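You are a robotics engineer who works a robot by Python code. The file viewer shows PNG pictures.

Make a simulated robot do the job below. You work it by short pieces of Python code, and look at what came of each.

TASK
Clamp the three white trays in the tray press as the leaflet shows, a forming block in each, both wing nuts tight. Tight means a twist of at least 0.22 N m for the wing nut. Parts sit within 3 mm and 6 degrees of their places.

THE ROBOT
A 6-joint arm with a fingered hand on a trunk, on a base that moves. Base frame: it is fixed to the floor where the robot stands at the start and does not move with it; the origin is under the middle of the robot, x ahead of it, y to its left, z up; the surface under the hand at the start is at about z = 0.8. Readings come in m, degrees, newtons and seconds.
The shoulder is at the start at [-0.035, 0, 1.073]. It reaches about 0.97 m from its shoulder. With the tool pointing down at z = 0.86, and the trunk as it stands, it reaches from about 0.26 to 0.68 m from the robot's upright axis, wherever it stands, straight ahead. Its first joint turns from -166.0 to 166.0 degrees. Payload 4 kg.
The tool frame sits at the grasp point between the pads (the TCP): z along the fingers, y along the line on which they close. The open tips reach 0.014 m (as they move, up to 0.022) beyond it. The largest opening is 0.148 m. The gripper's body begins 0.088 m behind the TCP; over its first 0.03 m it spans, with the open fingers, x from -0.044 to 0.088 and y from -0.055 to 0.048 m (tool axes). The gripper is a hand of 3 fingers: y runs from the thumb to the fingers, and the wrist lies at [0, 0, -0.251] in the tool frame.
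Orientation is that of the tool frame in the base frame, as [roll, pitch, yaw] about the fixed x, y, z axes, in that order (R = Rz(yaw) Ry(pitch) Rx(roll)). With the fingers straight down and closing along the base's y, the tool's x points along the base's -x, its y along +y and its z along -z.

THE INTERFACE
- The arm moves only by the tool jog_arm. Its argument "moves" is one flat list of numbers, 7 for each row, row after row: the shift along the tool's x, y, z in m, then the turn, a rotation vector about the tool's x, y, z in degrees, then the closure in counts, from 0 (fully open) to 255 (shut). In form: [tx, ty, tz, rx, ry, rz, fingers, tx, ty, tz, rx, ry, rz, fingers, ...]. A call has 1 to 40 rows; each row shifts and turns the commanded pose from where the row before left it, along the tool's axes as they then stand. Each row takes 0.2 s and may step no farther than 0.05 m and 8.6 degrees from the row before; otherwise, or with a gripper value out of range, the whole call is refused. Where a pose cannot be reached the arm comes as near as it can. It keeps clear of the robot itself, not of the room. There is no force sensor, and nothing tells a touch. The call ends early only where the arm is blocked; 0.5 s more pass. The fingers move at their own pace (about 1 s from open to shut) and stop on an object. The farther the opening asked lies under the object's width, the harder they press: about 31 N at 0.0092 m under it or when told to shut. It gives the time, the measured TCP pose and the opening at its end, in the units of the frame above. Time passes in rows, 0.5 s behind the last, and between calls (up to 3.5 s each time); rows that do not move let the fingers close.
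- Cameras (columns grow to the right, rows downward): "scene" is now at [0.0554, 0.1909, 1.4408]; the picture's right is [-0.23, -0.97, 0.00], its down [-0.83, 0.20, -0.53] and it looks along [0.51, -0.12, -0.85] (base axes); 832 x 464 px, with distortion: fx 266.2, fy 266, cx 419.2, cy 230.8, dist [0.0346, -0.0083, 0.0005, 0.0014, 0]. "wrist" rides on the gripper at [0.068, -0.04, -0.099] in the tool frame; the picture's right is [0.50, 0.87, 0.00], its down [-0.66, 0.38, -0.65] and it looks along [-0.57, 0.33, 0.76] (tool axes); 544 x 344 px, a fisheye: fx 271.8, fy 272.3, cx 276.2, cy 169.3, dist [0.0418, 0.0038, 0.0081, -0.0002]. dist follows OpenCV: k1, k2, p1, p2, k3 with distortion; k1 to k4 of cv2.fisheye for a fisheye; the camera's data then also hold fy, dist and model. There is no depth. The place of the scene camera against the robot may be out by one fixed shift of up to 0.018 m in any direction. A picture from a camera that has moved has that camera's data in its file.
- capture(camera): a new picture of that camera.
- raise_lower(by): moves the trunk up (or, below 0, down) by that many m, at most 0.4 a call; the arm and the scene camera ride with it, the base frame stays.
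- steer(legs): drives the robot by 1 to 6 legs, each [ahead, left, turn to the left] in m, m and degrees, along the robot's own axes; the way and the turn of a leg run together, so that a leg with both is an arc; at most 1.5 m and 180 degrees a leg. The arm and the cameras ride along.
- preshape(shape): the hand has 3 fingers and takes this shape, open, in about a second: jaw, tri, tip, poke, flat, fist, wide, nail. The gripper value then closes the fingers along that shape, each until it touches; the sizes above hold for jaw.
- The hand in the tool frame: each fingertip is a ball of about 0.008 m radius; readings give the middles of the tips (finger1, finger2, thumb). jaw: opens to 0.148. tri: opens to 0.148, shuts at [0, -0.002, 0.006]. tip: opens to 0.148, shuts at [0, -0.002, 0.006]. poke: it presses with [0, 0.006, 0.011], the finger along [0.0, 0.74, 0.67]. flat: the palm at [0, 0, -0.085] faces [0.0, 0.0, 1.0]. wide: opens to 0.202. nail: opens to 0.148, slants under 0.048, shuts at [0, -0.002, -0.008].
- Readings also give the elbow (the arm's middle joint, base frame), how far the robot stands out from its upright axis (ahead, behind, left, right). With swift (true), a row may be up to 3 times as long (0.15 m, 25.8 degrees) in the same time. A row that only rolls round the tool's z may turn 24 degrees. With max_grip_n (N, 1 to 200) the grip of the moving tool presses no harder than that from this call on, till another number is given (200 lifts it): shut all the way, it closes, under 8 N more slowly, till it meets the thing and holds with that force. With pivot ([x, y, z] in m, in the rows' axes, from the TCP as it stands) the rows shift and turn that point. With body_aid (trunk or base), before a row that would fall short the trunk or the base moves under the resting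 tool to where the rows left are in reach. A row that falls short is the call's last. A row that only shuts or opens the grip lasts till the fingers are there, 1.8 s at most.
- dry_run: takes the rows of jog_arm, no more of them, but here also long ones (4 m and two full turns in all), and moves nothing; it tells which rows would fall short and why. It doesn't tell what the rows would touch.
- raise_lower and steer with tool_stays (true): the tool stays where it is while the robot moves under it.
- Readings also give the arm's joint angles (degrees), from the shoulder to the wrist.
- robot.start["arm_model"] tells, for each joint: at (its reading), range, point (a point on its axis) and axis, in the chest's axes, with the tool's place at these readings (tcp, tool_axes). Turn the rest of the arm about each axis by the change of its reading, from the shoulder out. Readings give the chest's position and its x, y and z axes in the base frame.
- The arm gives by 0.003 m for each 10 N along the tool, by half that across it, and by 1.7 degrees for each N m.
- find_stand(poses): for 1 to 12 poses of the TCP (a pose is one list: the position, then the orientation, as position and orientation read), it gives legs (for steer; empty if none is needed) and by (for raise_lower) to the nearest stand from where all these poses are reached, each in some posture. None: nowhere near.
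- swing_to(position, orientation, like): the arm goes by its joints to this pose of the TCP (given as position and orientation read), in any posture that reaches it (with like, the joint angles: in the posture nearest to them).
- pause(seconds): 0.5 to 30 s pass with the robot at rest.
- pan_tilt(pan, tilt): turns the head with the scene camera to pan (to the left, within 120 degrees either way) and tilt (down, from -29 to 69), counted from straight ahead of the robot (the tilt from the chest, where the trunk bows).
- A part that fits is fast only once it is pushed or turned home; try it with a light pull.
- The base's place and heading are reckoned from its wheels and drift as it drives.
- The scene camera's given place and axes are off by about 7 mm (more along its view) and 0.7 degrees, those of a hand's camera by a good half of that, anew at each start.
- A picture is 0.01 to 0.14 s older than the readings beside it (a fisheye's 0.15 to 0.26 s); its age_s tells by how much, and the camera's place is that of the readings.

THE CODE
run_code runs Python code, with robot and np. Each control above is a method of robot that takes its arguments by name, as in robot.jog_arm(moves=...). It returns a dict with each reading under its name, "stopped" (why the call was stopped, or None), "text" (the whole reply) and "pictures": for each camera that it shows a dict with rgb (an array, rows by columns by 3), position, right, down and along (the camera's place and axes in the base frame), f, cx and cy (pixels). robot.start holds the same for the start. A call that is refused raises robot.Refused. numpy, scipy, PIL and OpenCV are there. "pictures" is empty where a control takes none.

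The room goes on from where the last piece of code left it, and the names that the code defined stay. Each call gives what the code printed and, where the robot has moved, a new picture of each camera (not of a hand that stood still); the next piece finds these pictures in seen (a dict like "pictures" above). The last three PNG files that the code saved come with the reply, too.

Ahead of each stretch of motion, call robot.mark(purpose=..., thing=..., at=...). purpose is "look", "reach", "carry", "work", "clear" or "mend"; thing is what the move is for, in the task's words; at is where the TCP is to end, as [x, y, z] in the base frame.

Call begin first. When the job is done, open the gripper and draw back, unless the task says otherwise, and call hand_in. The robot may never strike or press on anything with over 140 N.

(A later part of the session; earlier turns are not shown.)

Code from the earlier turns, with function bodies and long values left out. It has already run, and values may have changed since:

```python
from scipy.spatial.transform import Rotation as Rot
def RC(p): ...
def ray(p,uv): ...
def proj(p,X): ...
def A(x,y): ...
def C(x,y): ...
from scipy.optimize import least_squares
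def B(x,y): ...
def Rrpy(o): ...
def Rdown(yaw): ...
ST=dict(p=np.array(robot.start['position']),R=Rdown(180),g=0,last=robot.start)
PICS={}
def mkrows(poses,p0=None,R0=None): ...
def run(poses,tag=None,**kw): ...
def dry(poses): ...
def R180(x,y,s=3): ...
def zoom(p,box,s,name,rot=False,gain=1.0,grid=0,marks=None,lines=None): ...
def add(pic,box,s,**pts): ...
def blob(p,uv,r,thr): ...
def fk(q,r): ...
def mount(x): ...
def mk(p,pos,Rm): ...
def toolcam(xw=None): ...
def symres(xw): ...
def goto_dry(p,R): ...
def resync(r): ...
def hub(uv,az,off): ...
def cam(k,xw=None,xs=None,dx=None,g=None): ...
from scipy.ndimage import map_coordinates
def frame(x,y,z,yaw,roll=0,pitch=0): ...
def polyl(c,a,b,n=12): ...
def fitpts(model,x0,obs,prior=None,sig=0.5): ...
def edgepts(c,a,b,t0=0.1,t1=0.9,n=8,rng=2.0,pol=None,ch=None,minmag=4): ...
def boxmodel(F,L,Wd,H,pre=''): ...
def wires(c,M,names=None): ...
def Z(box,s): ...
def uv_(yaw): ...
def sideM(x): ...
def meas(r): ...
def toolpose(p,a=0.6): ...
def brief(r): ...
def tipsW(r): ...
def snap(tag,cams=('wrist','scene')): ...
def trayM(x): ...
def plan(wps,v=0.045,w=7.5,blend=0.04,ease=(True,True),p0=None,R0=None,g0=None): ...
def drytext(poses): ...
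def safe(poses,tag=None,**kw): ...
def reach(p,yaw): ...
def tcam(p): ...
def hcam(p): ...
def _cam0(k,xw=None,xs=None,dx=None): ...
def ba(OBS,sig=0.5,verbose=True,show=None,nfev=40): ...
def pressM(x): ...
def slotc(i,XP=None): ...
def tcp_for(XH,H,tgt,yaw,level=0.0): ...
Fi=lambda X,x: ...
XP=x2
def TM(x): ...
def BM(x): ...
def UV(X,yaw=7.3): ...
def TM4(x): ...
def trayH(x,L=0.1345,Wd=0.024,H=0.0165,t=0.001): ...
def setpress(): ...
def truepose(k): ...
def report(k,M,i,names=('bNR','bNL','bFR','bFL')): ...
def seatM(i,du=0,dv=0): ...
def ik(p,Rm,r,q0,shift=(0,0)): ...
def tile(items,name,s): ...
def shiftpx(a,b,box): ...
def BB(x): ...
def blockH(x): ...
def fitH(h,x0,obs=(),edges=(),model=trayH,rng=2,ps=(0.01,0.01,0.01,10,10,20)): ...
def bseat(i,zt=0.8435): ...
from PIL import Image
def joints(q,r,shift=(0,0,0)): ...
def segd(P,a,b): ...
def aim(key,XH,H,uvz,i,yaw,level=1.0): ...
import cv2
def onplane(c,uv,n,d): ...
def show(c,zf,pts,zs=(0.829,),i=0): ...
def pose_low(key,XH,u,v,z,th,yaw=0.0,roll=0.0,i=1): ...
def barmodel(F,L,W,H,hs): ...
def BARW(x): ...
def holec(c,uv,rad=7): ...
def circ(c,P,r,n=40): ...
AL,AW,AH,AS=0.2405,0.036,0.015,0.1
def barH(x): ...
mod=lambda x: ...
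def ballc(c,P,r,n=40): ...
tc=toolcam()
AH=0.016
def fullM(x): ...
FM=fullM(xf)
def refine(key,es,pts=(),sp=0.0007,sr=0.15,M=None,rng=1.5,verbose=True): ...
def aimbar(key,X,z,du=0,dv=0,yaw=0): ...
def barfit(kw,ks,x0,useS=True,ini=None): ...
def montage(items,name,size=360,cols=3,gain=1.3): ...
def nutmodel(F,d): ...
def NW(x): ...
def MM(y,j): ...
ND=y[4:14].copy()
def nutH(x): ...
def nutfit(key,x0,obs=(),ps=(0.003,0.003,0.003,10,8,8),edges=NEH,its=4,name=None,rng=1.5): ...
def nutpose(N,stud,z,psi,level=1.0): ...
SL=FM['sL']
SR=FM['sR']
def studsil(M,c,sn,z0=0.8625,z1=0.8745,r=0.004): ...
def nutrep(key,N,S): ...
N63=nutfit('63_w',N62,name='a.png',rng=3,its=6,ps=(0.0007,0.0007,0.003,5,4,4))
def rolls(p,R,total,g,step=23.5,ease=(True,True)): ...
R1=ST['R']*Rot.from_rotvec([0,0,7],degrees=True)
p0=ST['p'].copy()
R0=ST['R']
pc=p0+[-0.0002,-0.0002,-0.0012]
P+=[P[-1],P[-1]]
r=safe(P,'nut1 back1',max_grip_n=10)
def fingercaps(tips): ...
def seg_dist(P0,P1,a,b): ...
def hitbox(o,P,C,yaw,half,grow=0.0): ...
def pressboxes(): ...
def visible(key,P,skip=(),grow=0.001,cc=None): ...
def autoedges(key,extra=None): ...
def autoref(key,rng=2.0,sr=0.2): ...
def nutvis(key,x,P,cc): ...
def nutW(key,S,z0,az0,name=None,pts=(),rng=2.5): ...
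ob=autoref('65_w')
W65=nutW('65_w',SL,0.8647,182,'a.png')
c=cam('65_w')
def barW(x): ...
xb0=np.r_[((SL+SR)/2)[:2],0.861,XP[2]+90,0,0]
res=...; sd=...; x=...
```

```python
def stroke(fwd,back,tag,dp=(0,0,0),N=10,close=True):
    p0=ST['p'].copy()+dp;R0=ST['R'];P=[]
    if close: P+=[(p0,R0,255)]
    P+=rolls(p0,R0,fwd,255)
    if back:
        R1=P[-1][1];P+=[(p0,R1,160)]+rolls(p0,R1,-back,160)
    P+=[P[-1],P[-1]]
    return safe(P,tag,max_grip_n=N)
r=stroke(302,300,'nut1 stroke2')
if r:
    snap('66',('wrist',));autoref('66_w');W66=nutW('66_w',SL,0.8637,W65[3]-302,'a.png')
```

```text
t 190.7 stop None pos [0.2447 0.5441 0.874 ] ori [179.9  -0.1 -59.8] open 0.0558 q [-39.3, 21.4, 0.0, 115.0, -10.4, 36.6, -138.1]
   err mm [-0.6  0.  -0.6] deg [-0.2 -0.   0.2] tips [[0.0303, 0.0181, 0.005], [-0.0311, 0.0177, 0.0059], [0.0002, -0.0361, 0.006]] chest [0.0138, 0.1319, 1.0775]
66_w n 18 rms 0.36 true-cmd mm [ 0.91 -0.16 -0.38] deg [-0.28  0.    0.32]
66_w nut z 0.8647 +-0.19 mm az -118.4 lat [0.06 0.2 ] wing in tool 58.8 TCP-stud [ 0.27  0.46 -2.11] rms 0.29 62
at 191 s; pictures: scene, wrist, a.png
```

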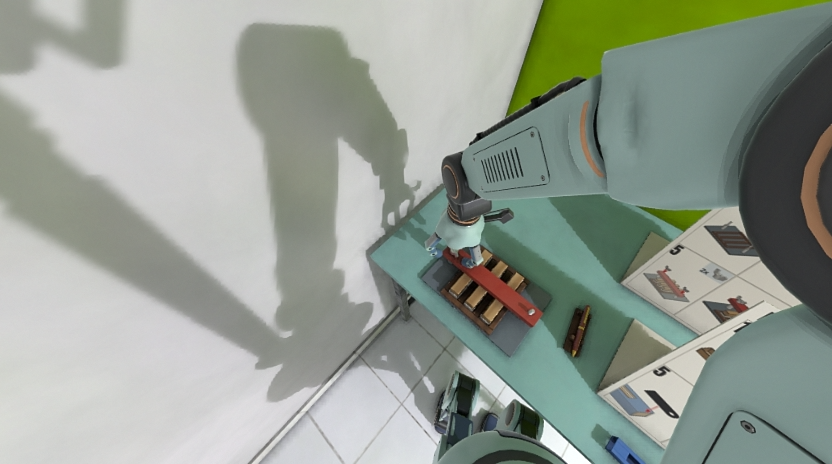

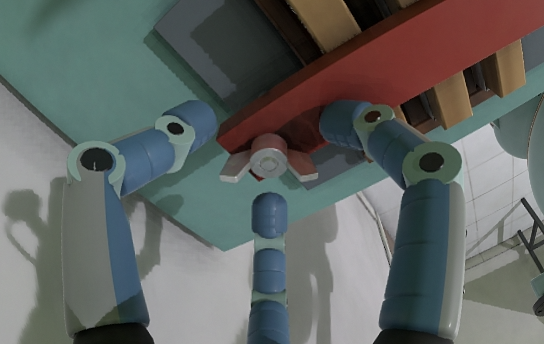

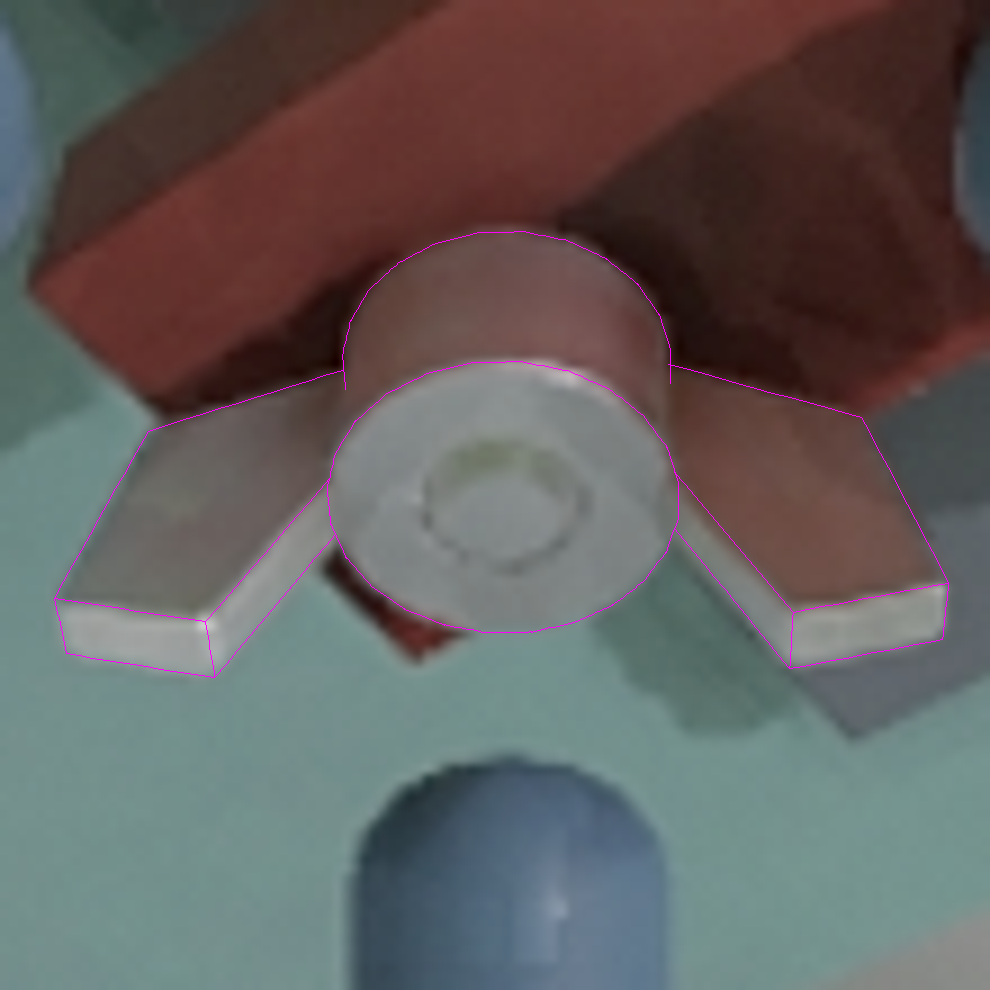

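```python
r=stroke(301,300,'nut1 stroke3')
if r:
    snap('67',('wrist',));autoref('67_w');W67=nutW('67_w',SL,0.8635,W66[3]-301,'a.png')
    for k,W in (('65_w',W65),('66_w',W66),('67_w',W67)):
        h=hcam(PICS[k]);tp,tR=truepose(k);print(k,proj(cam(k),nutmodel(frame(*W),ND)['top']),(tR.inv().apply(W[:3]-tp)*1000).round(2))
```

```text
t 199.8 stop None pos [0.2456 0.5434 0.8738] ori [179.9  -0.1 -60.8] open 0.0559 q [-39.2, 21.4, 0.0, 115.0, -10.2, 36.6, -137.4]
   err mm [ 0.3 -0.7 -0.8] deg [-0.1  0.1  0.2] tips [[0.0311, 0.0161, 0.006], [-0.0311, 0.0177, 0.0059], [0.0002, -0.0361, 0.006]] chest [0.0139, 0.132, 1.0775]
67_w n 17 rms 0.29 true-cmd mm [ 1.02 -0.11 -0.3 ] deg [-0.06  0.04  0.32]
67_w nut z 0.8637 +-0.26 mm az -418.7 lat [-0.05  0.15] wing in tool 178.0 TCP-stud [ 0.38  0.51 -2.02] rms 0.36 31
65_w [268.0689 165.1939] [-0.4   0.38  8.81]
66_w [268.433  163.4373] [0.08 0.29 9.5 ]
67_w [268.888  162.2085] [ 0.1   0.54 10.56]
at 200 s; pictures: scene, wrist, a.png
```

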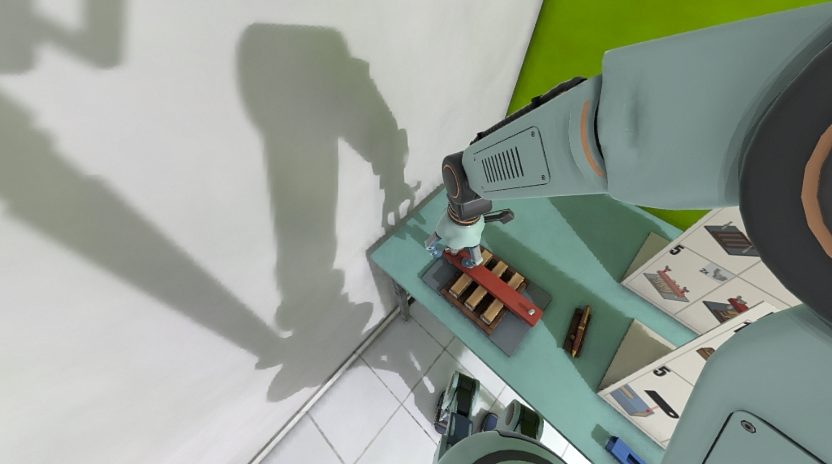

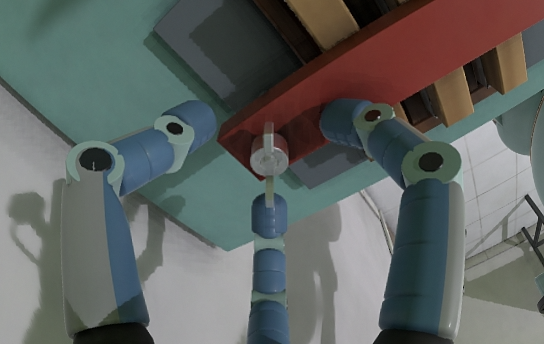

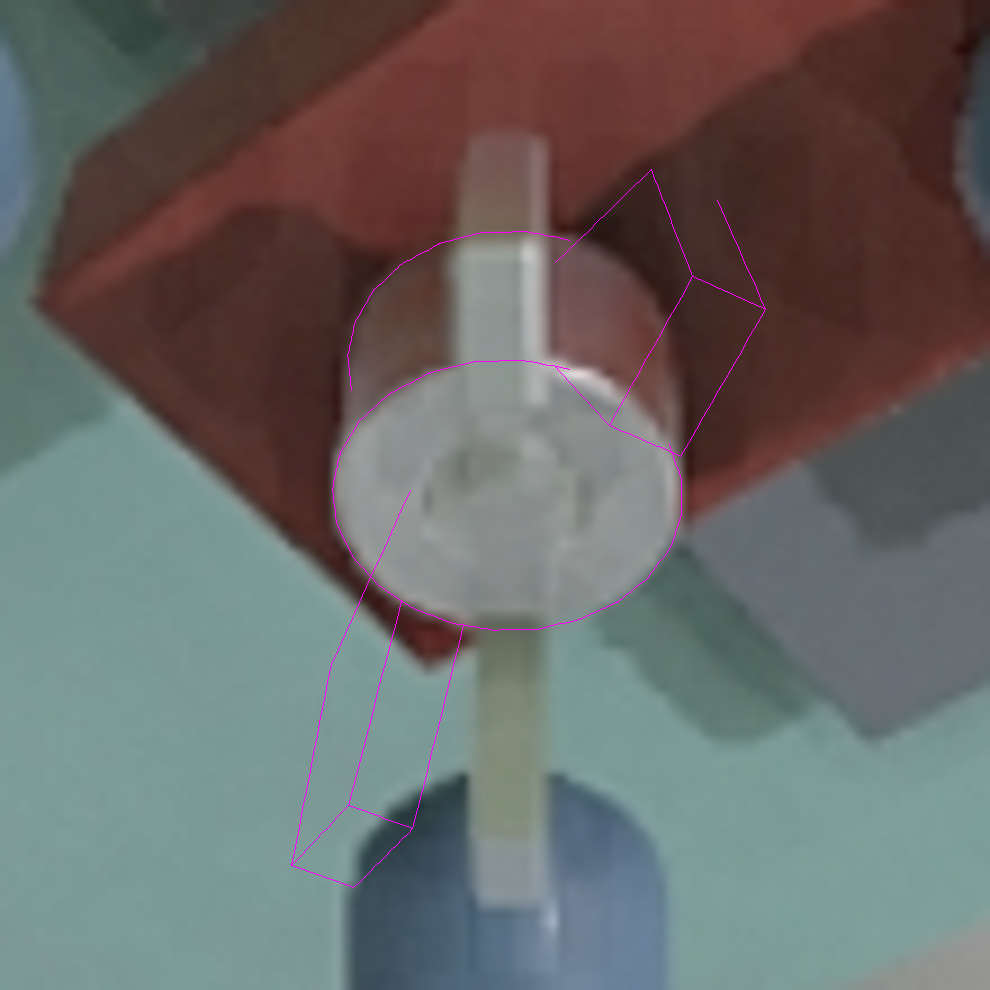

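```python
W67=nutW('67_w',SL,0.8635,W67[3]+28,'a.png')
BS=barW(xb0)
zoom(cam('58_w'),(470,230,544,330),10,'b.png',gain=1.3,grid=10)
zoom(cam('64_w'),(440,190,520,260),12,'c.png',gain=1.3,grid=10)
```

```text
67_w nut z 0.8638 +-0.22 mm az -390.9 lat [0.06 0.02] wing in tool 150.2 TCP-stud [ 0.38  0.51 -2.02] rms 0.28 57
at 200 s; pictures: a.png, b.png, c.png
```

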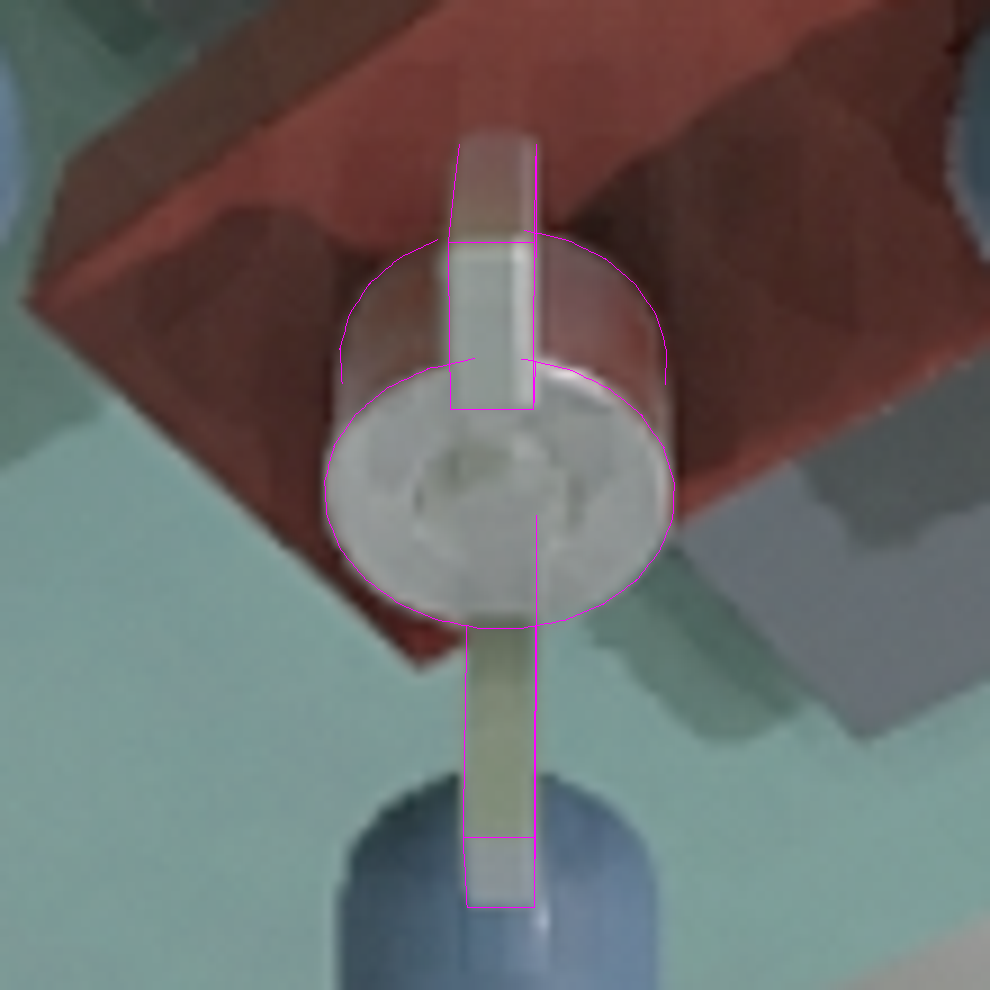

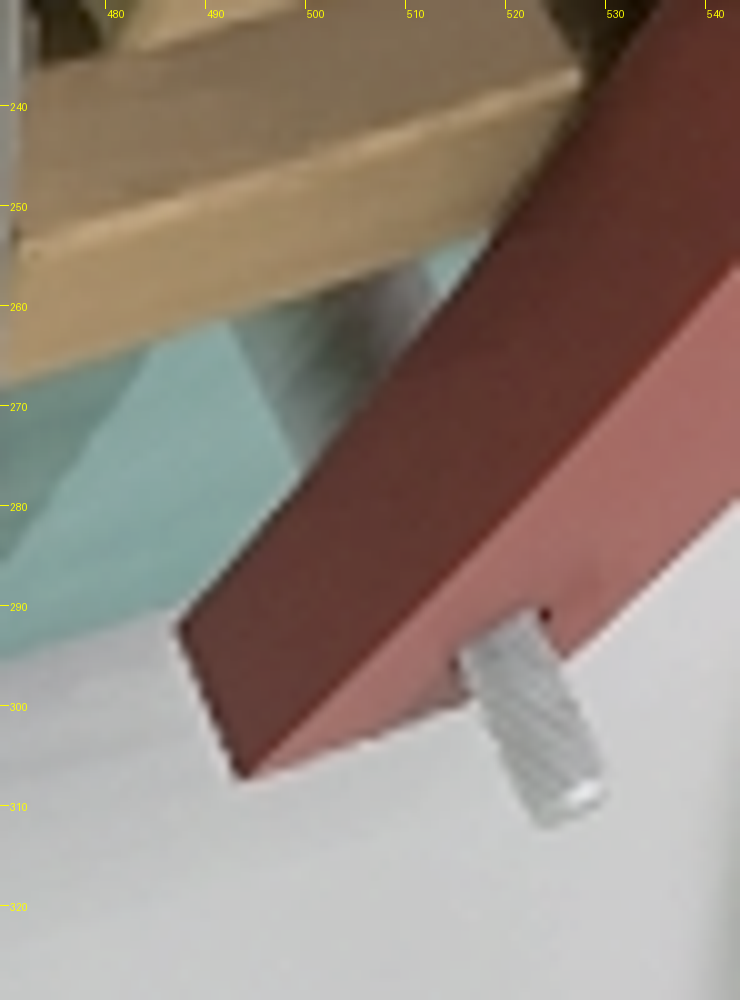

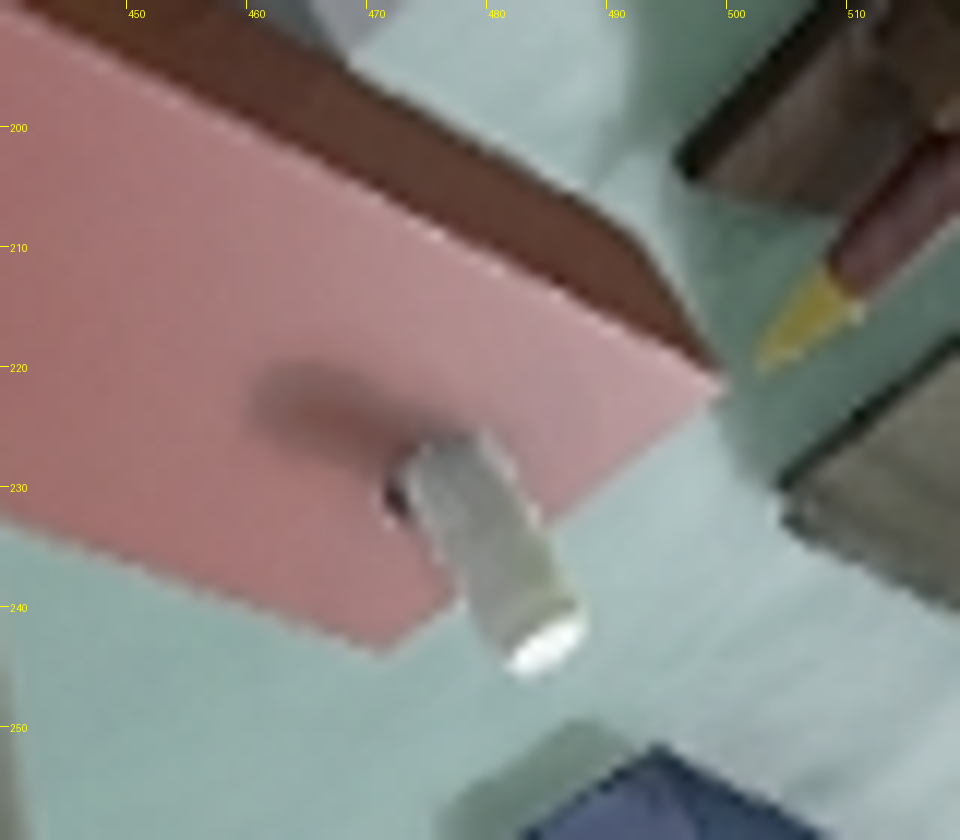

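```python
p0=ST['p'].copy()+[-0.0002,-0.0003,-0.0003];R0=ST['R']
P=rolls(ST['p'],R0,-29,160,ease=(False,True));R1=P[-1][1]
P+=[(p0,R1,160),(p0,R1,255)]+rolls(p0,R1,60,255);P+=[P[-1],P[-1]]
r=safe(P,'nut1 stroke4a')
if r:
    snap('68',('wrist',));autoref('68_w',sr=0.5);W68=nutW('68_w',SL,0.8635,W67[3]-58,'a.png')
```

```text
t 203.7 stop None pos [0.2441 0.5426 0.8745] ori [179.8   0.1 -91.5] open 0.0137 q [-39.2, 21.2, 0.0, 115.2, -9.9, 36.5, -106.9]
   err mm [-1.  -1.1  0.2] deg [0.1 0.2 0.5] tips [[0.0116, 0.0073, 0.0042], [-0.0073, 0.0099, 0.0069], [0.0, -0.0152, 0.0052]] chest [0.0134, 0.132, 1.0775]
68_w n 22 rms 0.52 true-cmd mm [-0.24 -0.56  0.14] deg [0.31 0.23 0.21]
68_w nut z 0.8631 +-0.29 mm az -448.7 lat [-0.11 -0.09] wing in tool 176.9 TCP-stud [-1.08 -0.24 -1.89] rms 0.38 14
at 204 s; pictures: scene, wrist, a.png
```

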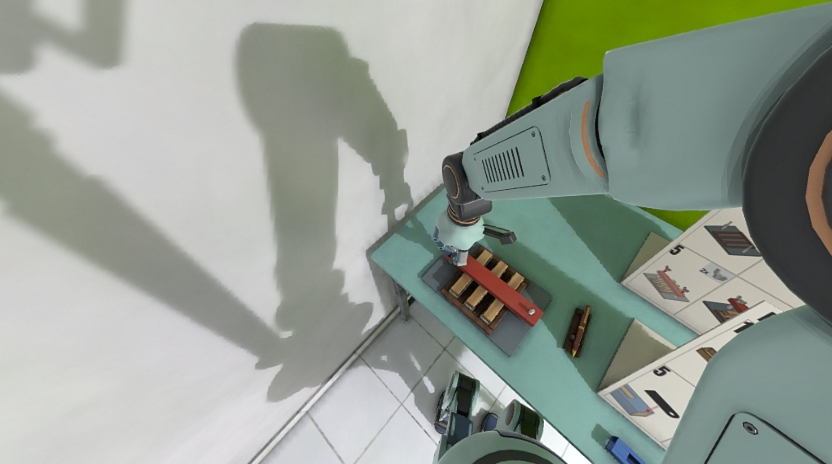

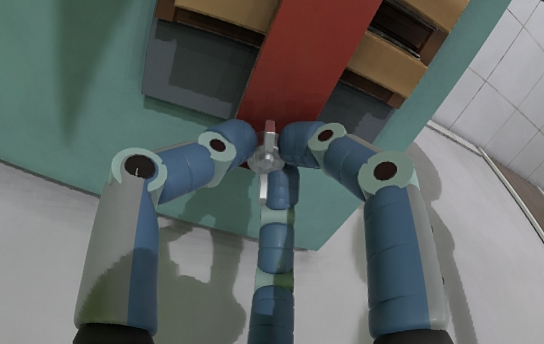

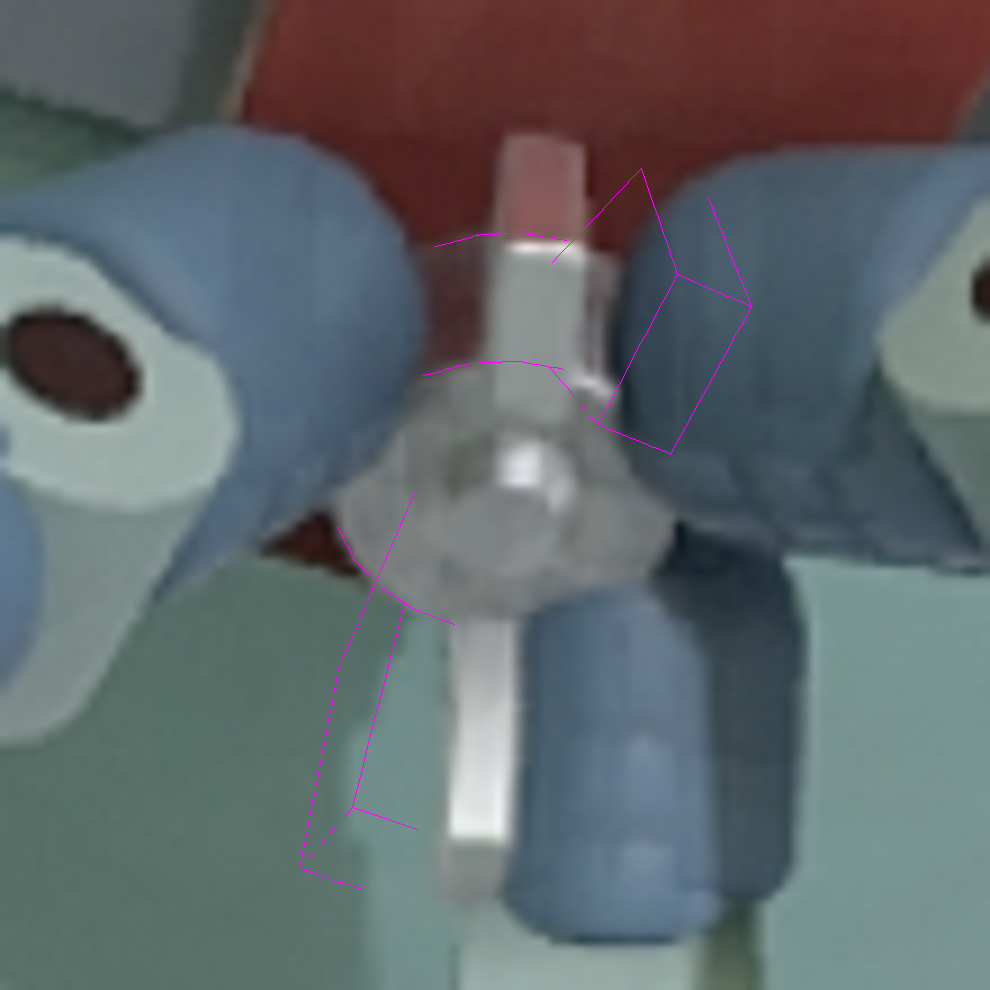

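```python
W68=nutW('68_w',SL,0.8635,W67[3]-34,None)
p0=ST['p'].copy();R0=ST['R']
P=[(p0,R0,255),(p0,R0,255)]+rolls(p0,R0,25,255,step=7);P+=[P[-1],P[-1]]
r=safe(P,'nut1 tighten',max_grip_n=26)
if r:
    snap('69',('wrist',));autoref('69_w',sr=0.5)
    zoom(PICS['69_w'],(213,107,323,217),9,'a.png',gain=1.3)
```

```text
68_w nut z 0.8631 +-0.31 mm az -428.0 lat [ 0.01 -0.11] wing in tool 156.2 TCP-stud [-1.08 -0.24 -1.89] rms 0.36 17
t 205.7 stop None pos [0.244  0.5441 0.8732] ori [-179.9    0.1 -117. ] open 0.0141 q [-39.5, 21.4, 0.0, 115.2, -10.6, 36.3, -80.6]
   err mm [-1.1  0.4 -1. ] deg [ 0.1 -0.2  0. ] tips [[0.0113, 0.0056, 0.004], [-0.0063, 0.0095, 0.0057], [0.0, -0.0152, 0.0052]] chest [0.0137, 0.1319, 1.0778]
69_w n 19 rms 0.42 true-cmd mm [ 0.08  0.07 -0.33] deg [ 0.13 -0.01  0.07]
at 206 s; pictures: scene, wrist, a.png
```

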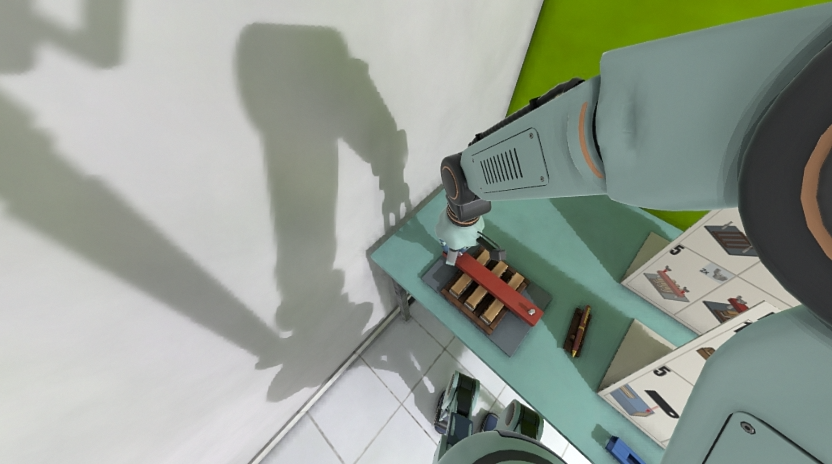

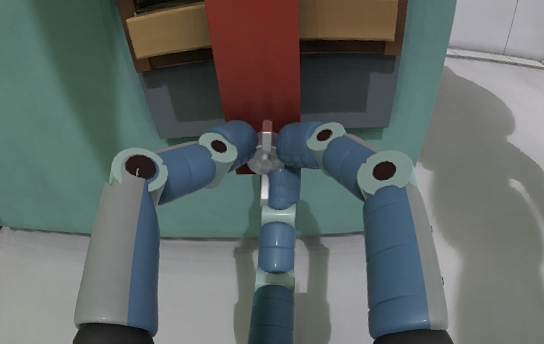

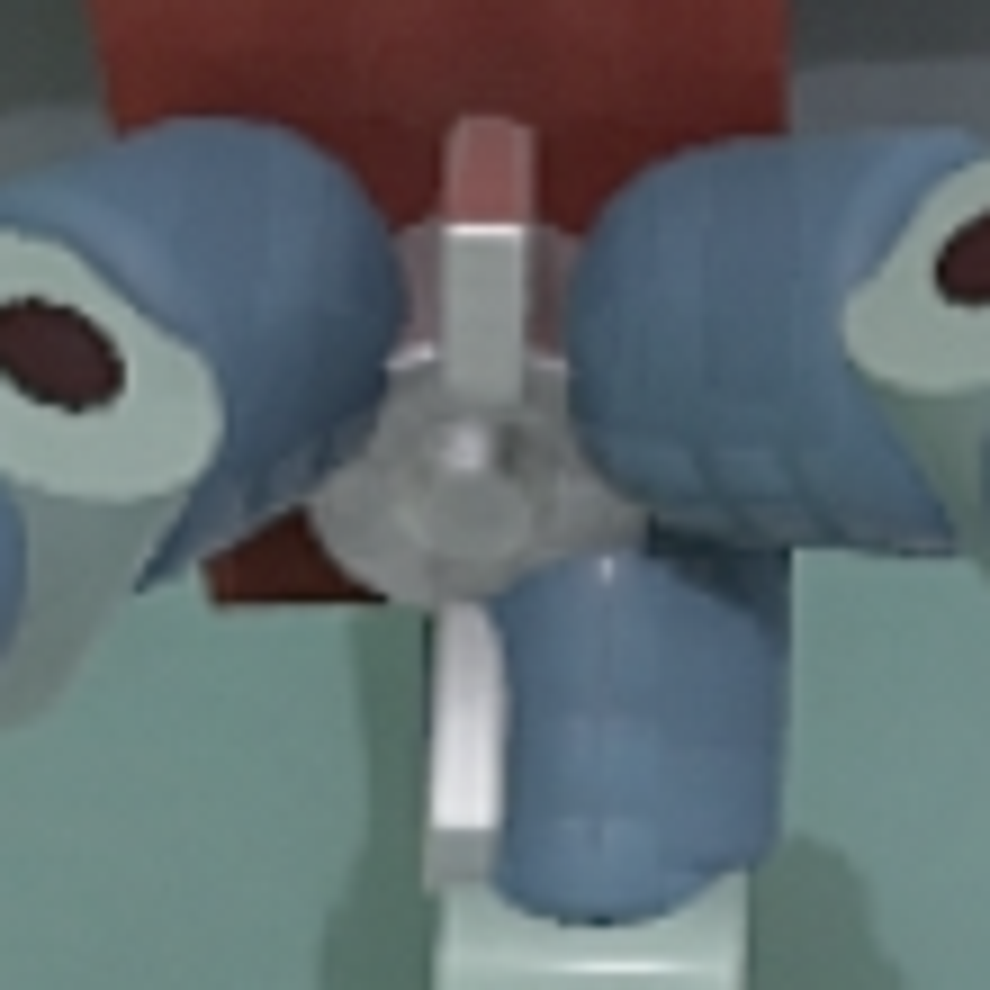

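```python
def depthpt(cc,u):
    o=np.array(cc['position']);d=ray(cc,u)[0];best=None
    B=pressboxes();B.pop('nR');B.pop('nL');B['pl']=(frame(XP[0],XP[1],0,XP[2])([0,0,0.807]),XP[2],[0.085,0.125,0.004])
    for C,yw,hf in B.values():
        Rm=Rot.from_euler('z',-yw,degrees=True);a=Rm.apply(o-C);dd=Rm.apply(d);hf=np.array(hf);t1=(-hf-a)/dd;t2=(hf-a)/dd;lo=np.minimum(t1,t2).max();hi=np.maximum(t1,t2).min()
        if 0<lo<hi and (best is None or lo<best): best=lo
    if best is None:
        if d[2]<-0.02:
            t=(0.802-o[2])/d[2];q=UV(o+d*t,XP[2])
            best=t if (0.185<q[0]<0.79 and -0.56<q[1]<0.685) else min(-o[2]/d[2],1.0)
        else: best=1.0
    return o+d*best
def delta(k0,k1,name=None):
    c0=cam(k0);g0=cv2.cvtColor(PICS[k0]['rgb'],cv2.COLOR_RGB2GRAY);g1=cv2.cvtColor(PICS[k1]['rgb'],cv2.COLOR_RGB2GRAY)
    mask=np.full(g0.shape,255,np.uint8)
    for k in (k0,k1):
        for a,b,r_ in fingercaps(PICS[k]['tips']):
            for t in np.linspace(0,1,12):
                P=a+(b-a)*t;u=proj(tc,P);cv2.circle(mask,(int(u[0]),int(u[1])),int(272*r_/np.linalg.norm(P-tc['position']))+8,0,-1)
    cv2.circle(mask,(270,160),55,0,-1);mask[:6]=0;mask[-6:]=0;mask[:,:6]=0;mask[:,-6:]=0
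    hsv0=cv2.GaussianBlur(g0.astype(np.float32),(0,0),0.8);hsv1=cv2.GaussianBlur(g1.astype(np.float32),(0,0),0.8)
    hsv1*=hsv0[mask>0].mean()/hsv1[mask>0].mean()
    gx=cv2.Sobel(hsv0,cv2.CV_32F,1,0)/8;gy=cv2.Sobel(hsv0,cv2.CV_32F,0,1)/8;mag=np.hypot(gx,gy)*(mask>0)
    ys,xs=np.nonzero(mag>3);i=np.random.default_rng(0).permutation(len(xs))[:1500];U=np.c_[xs[i],ys[i]].astype(float)
    X=np.array([depthpt(c0,u) for u in U]);I0=hsv0[ys[i],xs[i]];tp,tR=truepose(k0)
    def f(d):
        Rd=Rot.from_rotvec(d[3:6]);c1=mk(c0,tp+d[:3]+Rd.apply(np.array(c0['position'])-tp),Rd.as_matrix()@RC(c0));u=proj(c1,X)
        return (map_coordinates(hsv1,[u[:,1],u[:,0]],order=1,mode='nearest')*(1+d[6])-I0)/2
    s=least_squares(f,np.zeros(7),loss='cauchy',x_scale=[1e-3]*6+[1e-2],diff_step=None);d=s.x
    print(k0,'->',k1,'shift mm',np.round(d[:3]*1000,2),'turn deg',np.round(np.degrees(d[3:6]),3),'median res',np.median(np.abs(s.fun)*2).round(2),len(U))
    if name: zoom(c0,(0,0,544,344),2,name,marks=U[:500])
    return d
p0=ST['p'].copy();R0=ST['R']
r=safe([(p0,R0,160),(p0,R0,160)],'nut1 open');snap('70',('wrist',))
d=delta('69_w','70_w','b.png');autoref('70_w',sr=0.5);W70=nutW('70_w',SL,0.863,W68[3]-21,'a.png')
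```

```text
t 207.2 stop None pos [0.2447 0.5435 0.8732] ori [-179.9    0.1 -117. ] open 0.0561 q [-39.4, 21.3, 0.0, 115.2, -10.6, 36.4, -80.7]
   err mm [-0.4 -0.2 -1.1] deg [ 0.  -0.1  0. ] tips [[0.0311, 0.0178, 0.0068], [-0.0314, 0.0186, 0.0063], [0.0002, -0.036, 0.0059]] chest [0.0142, 0.1316, 1.0778]
69_w -> 70_w shift mm [ 1.02 -1.39  0.36] turn deg [-0.018  0.047 -0.036] median res 2.05 1500
70_w n 14 rms 0.42 true-cmd mm [-0.36  0.06 -2.11] deg [ 0.3  -0.08  0.07]
70_w nut z 0.8622 +-0.24 mm az -451.2 lat [-1.15  0.13] wing in tool 154.3 TCP-stud [-1.2   0.37 -4.14] rms 0.29 61
at 207 s; pictures: scene, wrist, b.png, a.png
```

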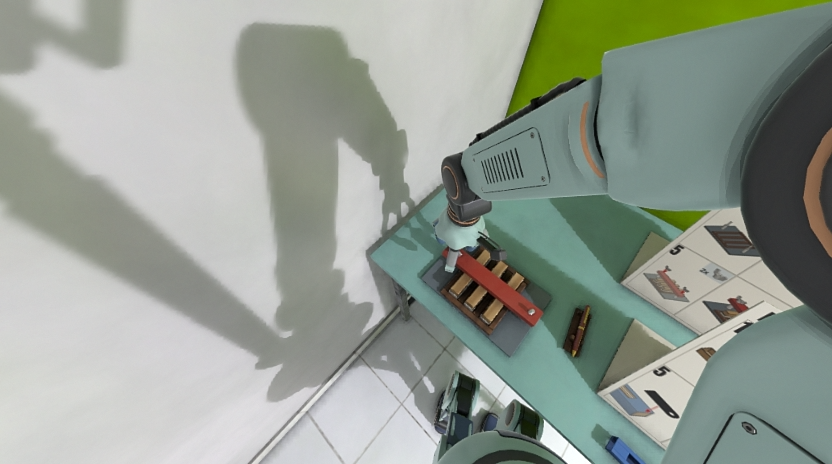

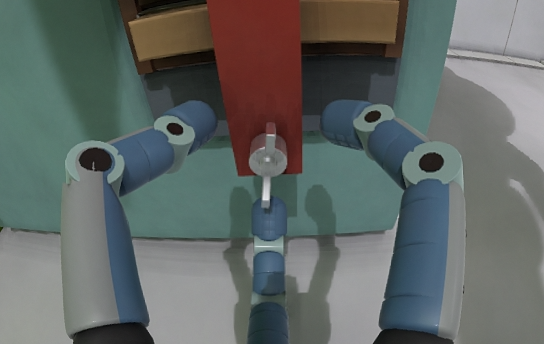

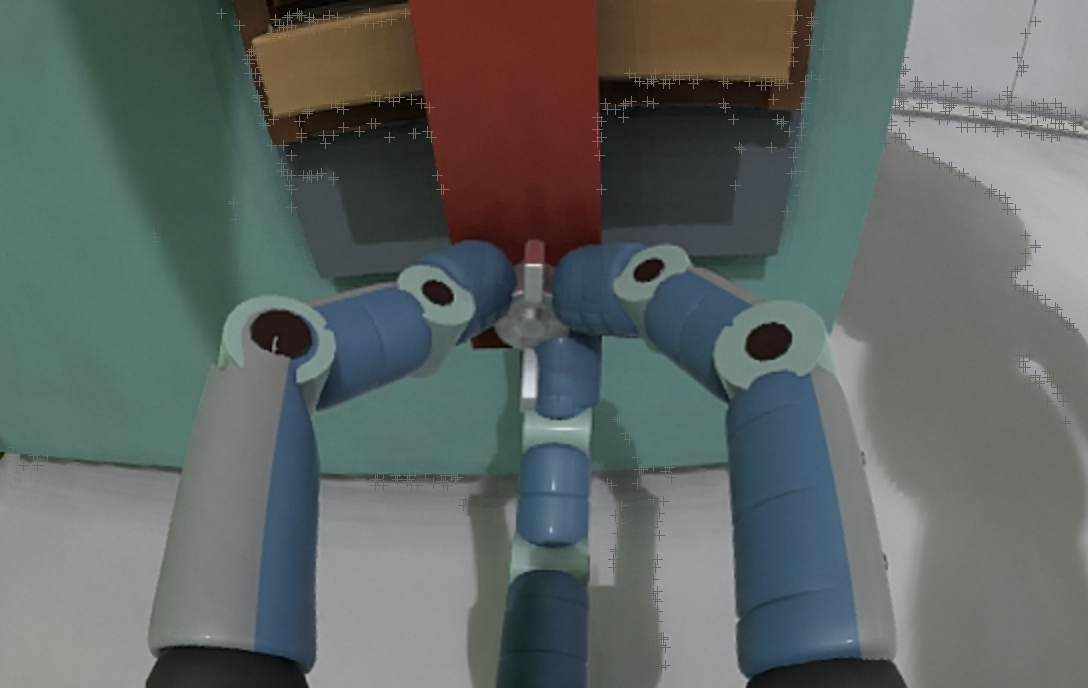

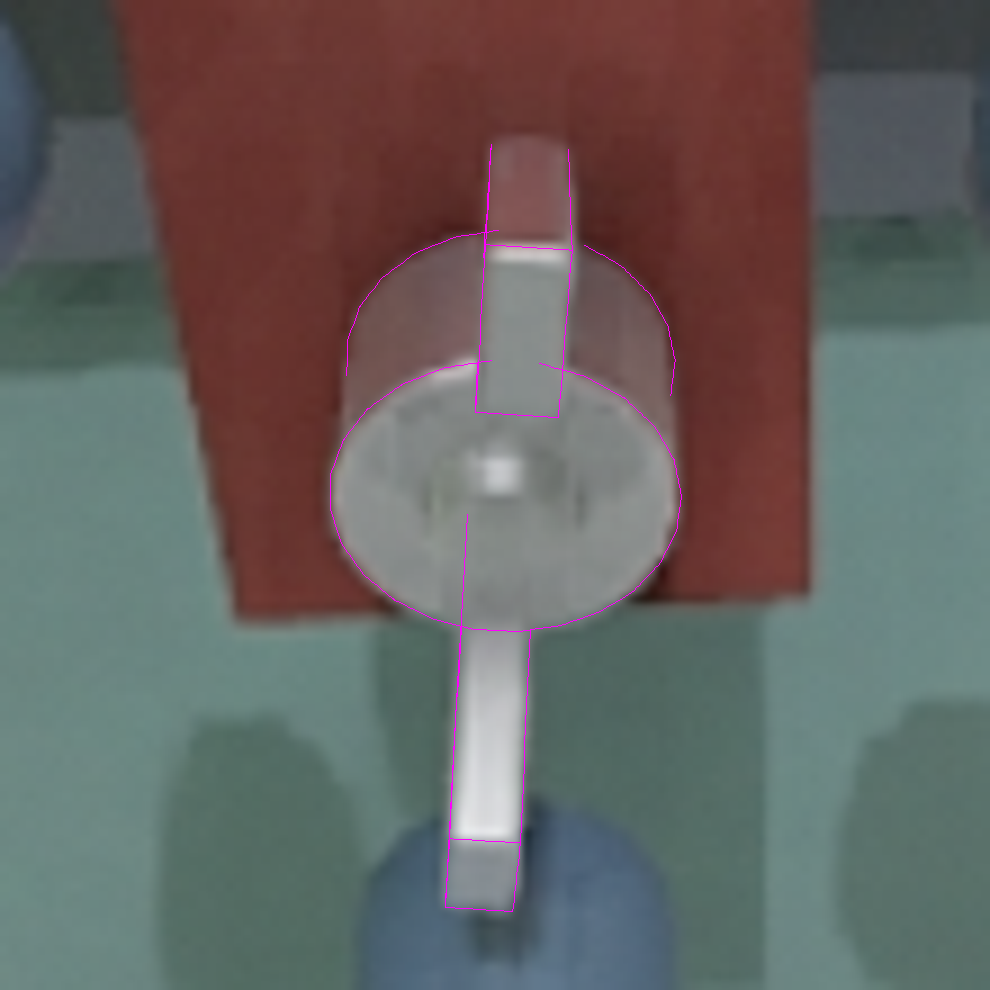

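```python
c=cam('58_w');zz=Z((470,230,544,330),10)
def height_along(c,S,uv):
    zs=np.linspace(0.84,0.89,501);U=proj(c,np.array([[S[0],S[1],z_] for z_ in zs]));i=np.argmin(np.linalg.norm(U-np.array(uv),axis=1));return round(zs[i],4),np.round(np.array(uv)-U[i],1)
print('58 hole',height_along(c,SL,zz(500,638)),'top',height_along(c,SL,zz(577,806)))
B=barW(xb0);print('bar corner top',height_along(c,B['tFR'],zz(240,781)),'bottom',height_along(c,B['tFR'],zz(176,628)))
zoom(c,(500,280,544,320),22,'a.png',gain=1.2,lines=[circ(c,np.r_[SL[:2],0.861],0.00475),circ(c,np.r_[SL[:2],0.877],0.003)])
im=Image.new('RGB',(1200,800))
for j,k in enumerate(('64_w','65_w','66_w','67_w','68_w','70_w')):
    a=PICS[k]['rgb'][143:183,249:289].astype(float);lo,hi=np.percentile(a[10:30,8:32],[1,99]);a=np.clip((a-lo+10)/(hi-lo+20),0,1)*255
    im.paste(Image.fromarray(a.astype(np.uint8)).resize((400,400),Image.BICUBIC),((j%3)*400,(j//3)*400))
im.save('b.png')
for k,W in (('65_w',W65),('66_w',W66),('67_w',W67),('68_w',W68),('70_w',W70)):
    t=nutmodel(frame(*W),ND)['top'];u=proj(cam(k),t);print(k,(u-[249,143]+.5)*10,(proj(cam(k),t+[0,0,.001])-u)*10)
```

```text
58 hole (np.float64(0.8618), array([ 0.9, -0.5])) top (np.float64(0.8773), array([ 0.9, -0.4]))
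bar corner top (np.float64(0.8614), array([ 1.7, -0.7])) bottom (np.float64(0.8461), array([ 1.6, -0.7]))
65_w [195.6887 226.9395] [-0.3771 14.088 ]
66_w [199.3302 209.3725] [-0.3645 13.9306]
67_w [205.0186 195.3041] [-0.3922 13.8031]
68_w [170.7552 176.4052] [-0.6032 13.75  ]
70_w [191.132  198.1928] [-0.5392 13.9677]
at 207 s; pictures: a.png, b.png
```

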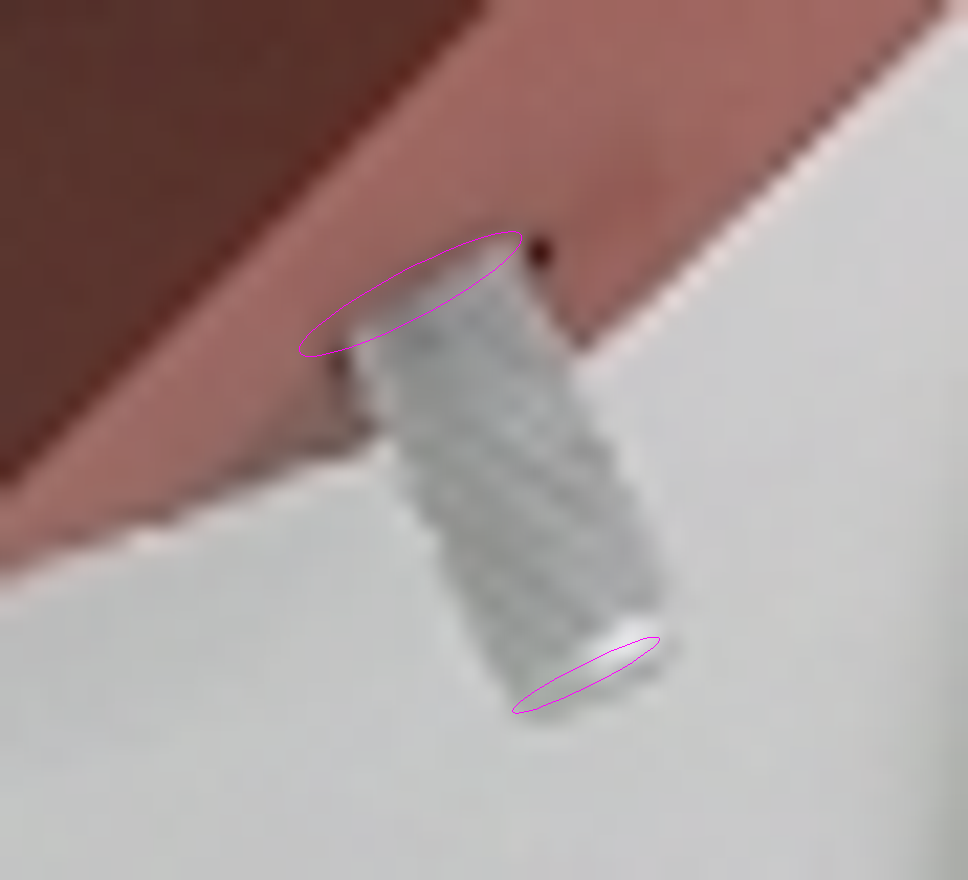

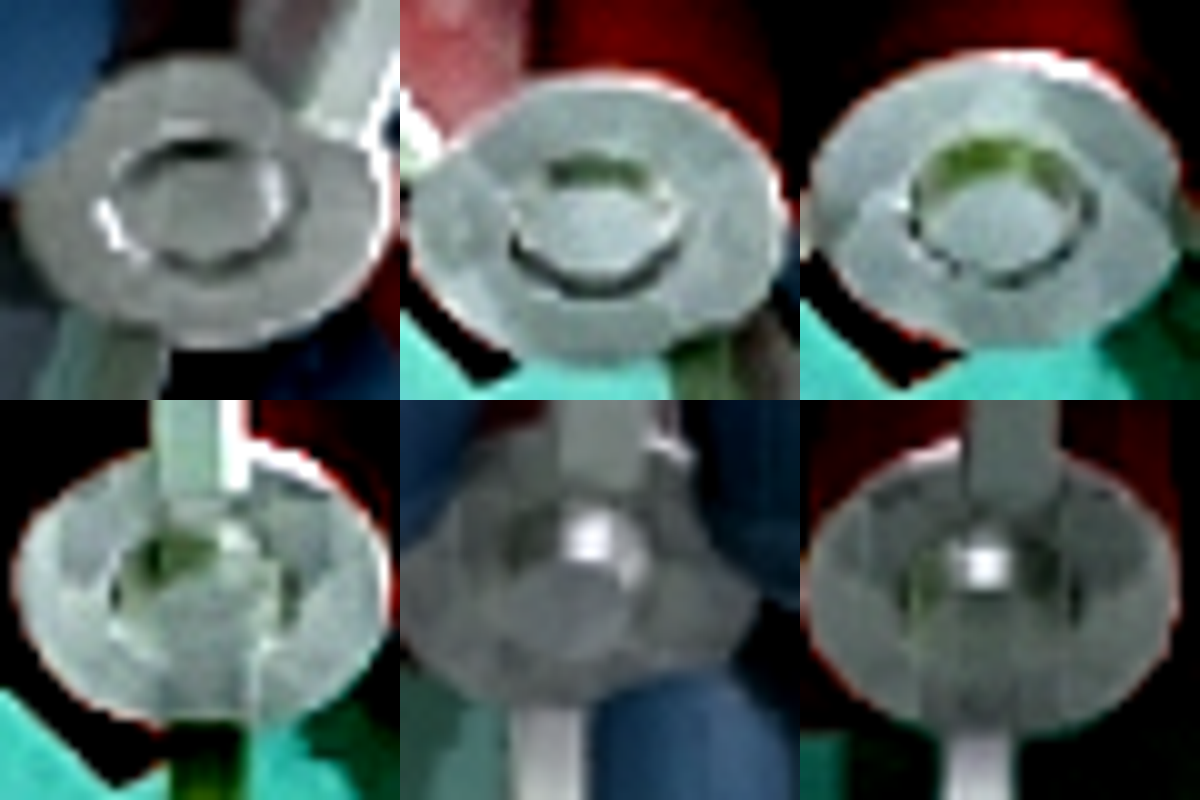

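```python
p0=ST['p'].copy()+[0.0003,0,0.001];R0=ST['R']
P=[(p0,R0*Rot.from_rotvec([0,0,8],degrees=True),160)];P+=rolls(p0,P[-1][1],25,160,ease=(False,True));R1=P[-1][1]
P+=[(p0,R1,160),(p0,R1,255)]+rolls(p0,R1,45,255,step=9);P+=[P[-1]]
r=safe(P,'nut1 tighten2',max_grip_n=20)
if r:
    snap('71',('wrist',));autoref('71_w',sr=0.5)
    zoom(PICS['71_w'],(203,97,333,227),7.5,'a.png',gain=1.3)
```

```text
t 211.9 stop None pos [0.2472 0.5436 0.8741] ori [179.9   0.3 165.5] open 0.0148 q [-39.3, 21.3, 0.0, 115.1, -10.8, 36.4, -3.2]
   err mm [ 1.7 -0.1 -1.2] deg [ 0.  -0.3  0.5] tips [[0.0125, 0.0081, 0.0052], [-0.0106, 0.0063, 0.0057], [0.0, -0.0138, 0.0049]] chest [0.0146, 0.1324, 1.0782]
71_w n 21 rms 0.29 true-cmd mm [ 1.59 -0.67 -0.38] deg [ 0.04 -0.11  0.66]
at 212 s; pictures: scene, wrist, a.png
```

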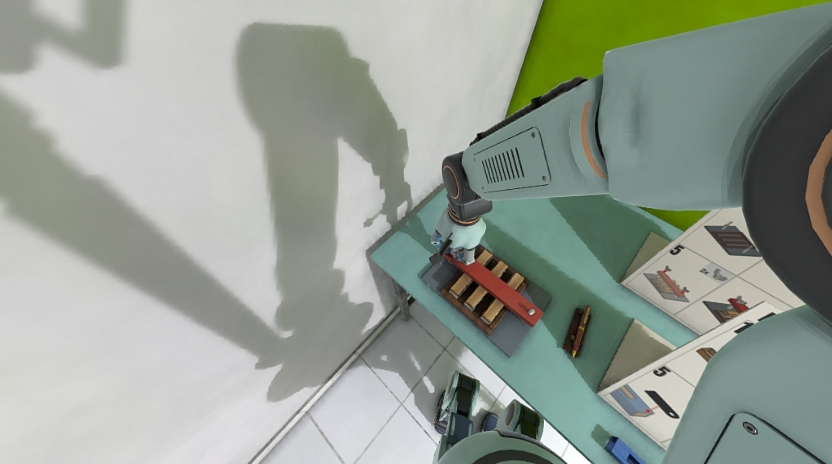

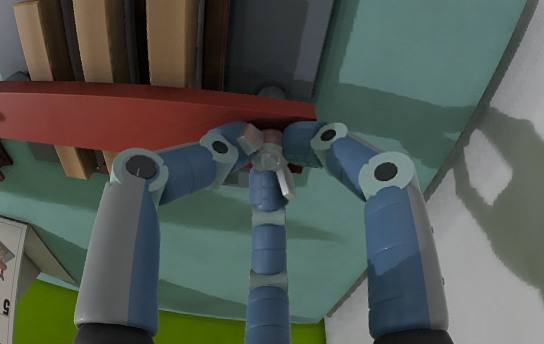

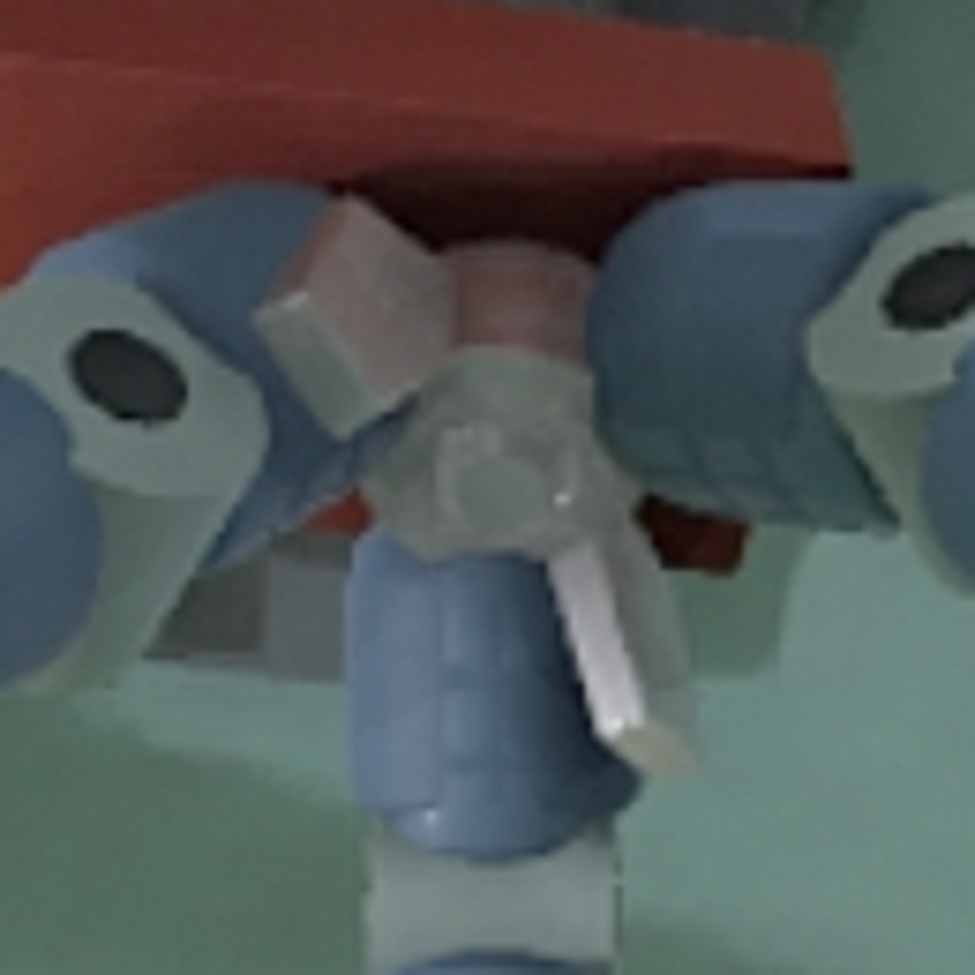

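```python
W71=nutW('71_w',SL,0.8625,W70[3]-42,None)
p0=ST['p'].copy();R0=ST['R']
P=rolls(p0,R0,30,255,step=8);P+=[P[-1],P[-1]]
r=safe(P,'nut1 tighten3')
if r:
    snap('72',('wrist',));autoref('72_w',sr=0.5);W72=nutW('72_w',SL,0.8625,W71[3]-28,None)
    zoom(PICS['72_w'],(203,97,333,227),7.5,'a.png',gain=1.3)
```

```text
71_w nut z 0.8636 +-0.30 mm az -491.3 lat [-0.15 -0.02] wing in tool 116.9 TCP-stud [ 1.05 -0.35 -1.41] rms 0.51 25
t 213.4 stop None pos [0.2466 0.5428 0.8741] ori [-179.9    0.1  135.3] open 0.0148 q [-39.1, 21.3, 0.0, 115.0, -10.3, 36.7, 26.5]
   err mm [ 1.2 -0.9 -1.2] deg [-0.1  0.   0.3] tips [[0.0125, 0.0081, 0.0052], [-0.0092, 0.0065, 0.0059], [0.0, -0.0138, 0.0049]] chest [0.0148, 0.1323, 1.0782]
72_w n 33 rms 0.33 true-cmd mm [ 1.11 -1.54 -0.54] deg [ 0.11 -0.01  0.47]
72_w nut z 0.8635 +-0.51 mm az -521.4 lat [-0.49 -0.41] wing in tool 116.8 TCP-stud [ 0.56 -1.22 -1.57] rms 0.59 23
at 213 s; pictures: scene, wrist, a.png
```

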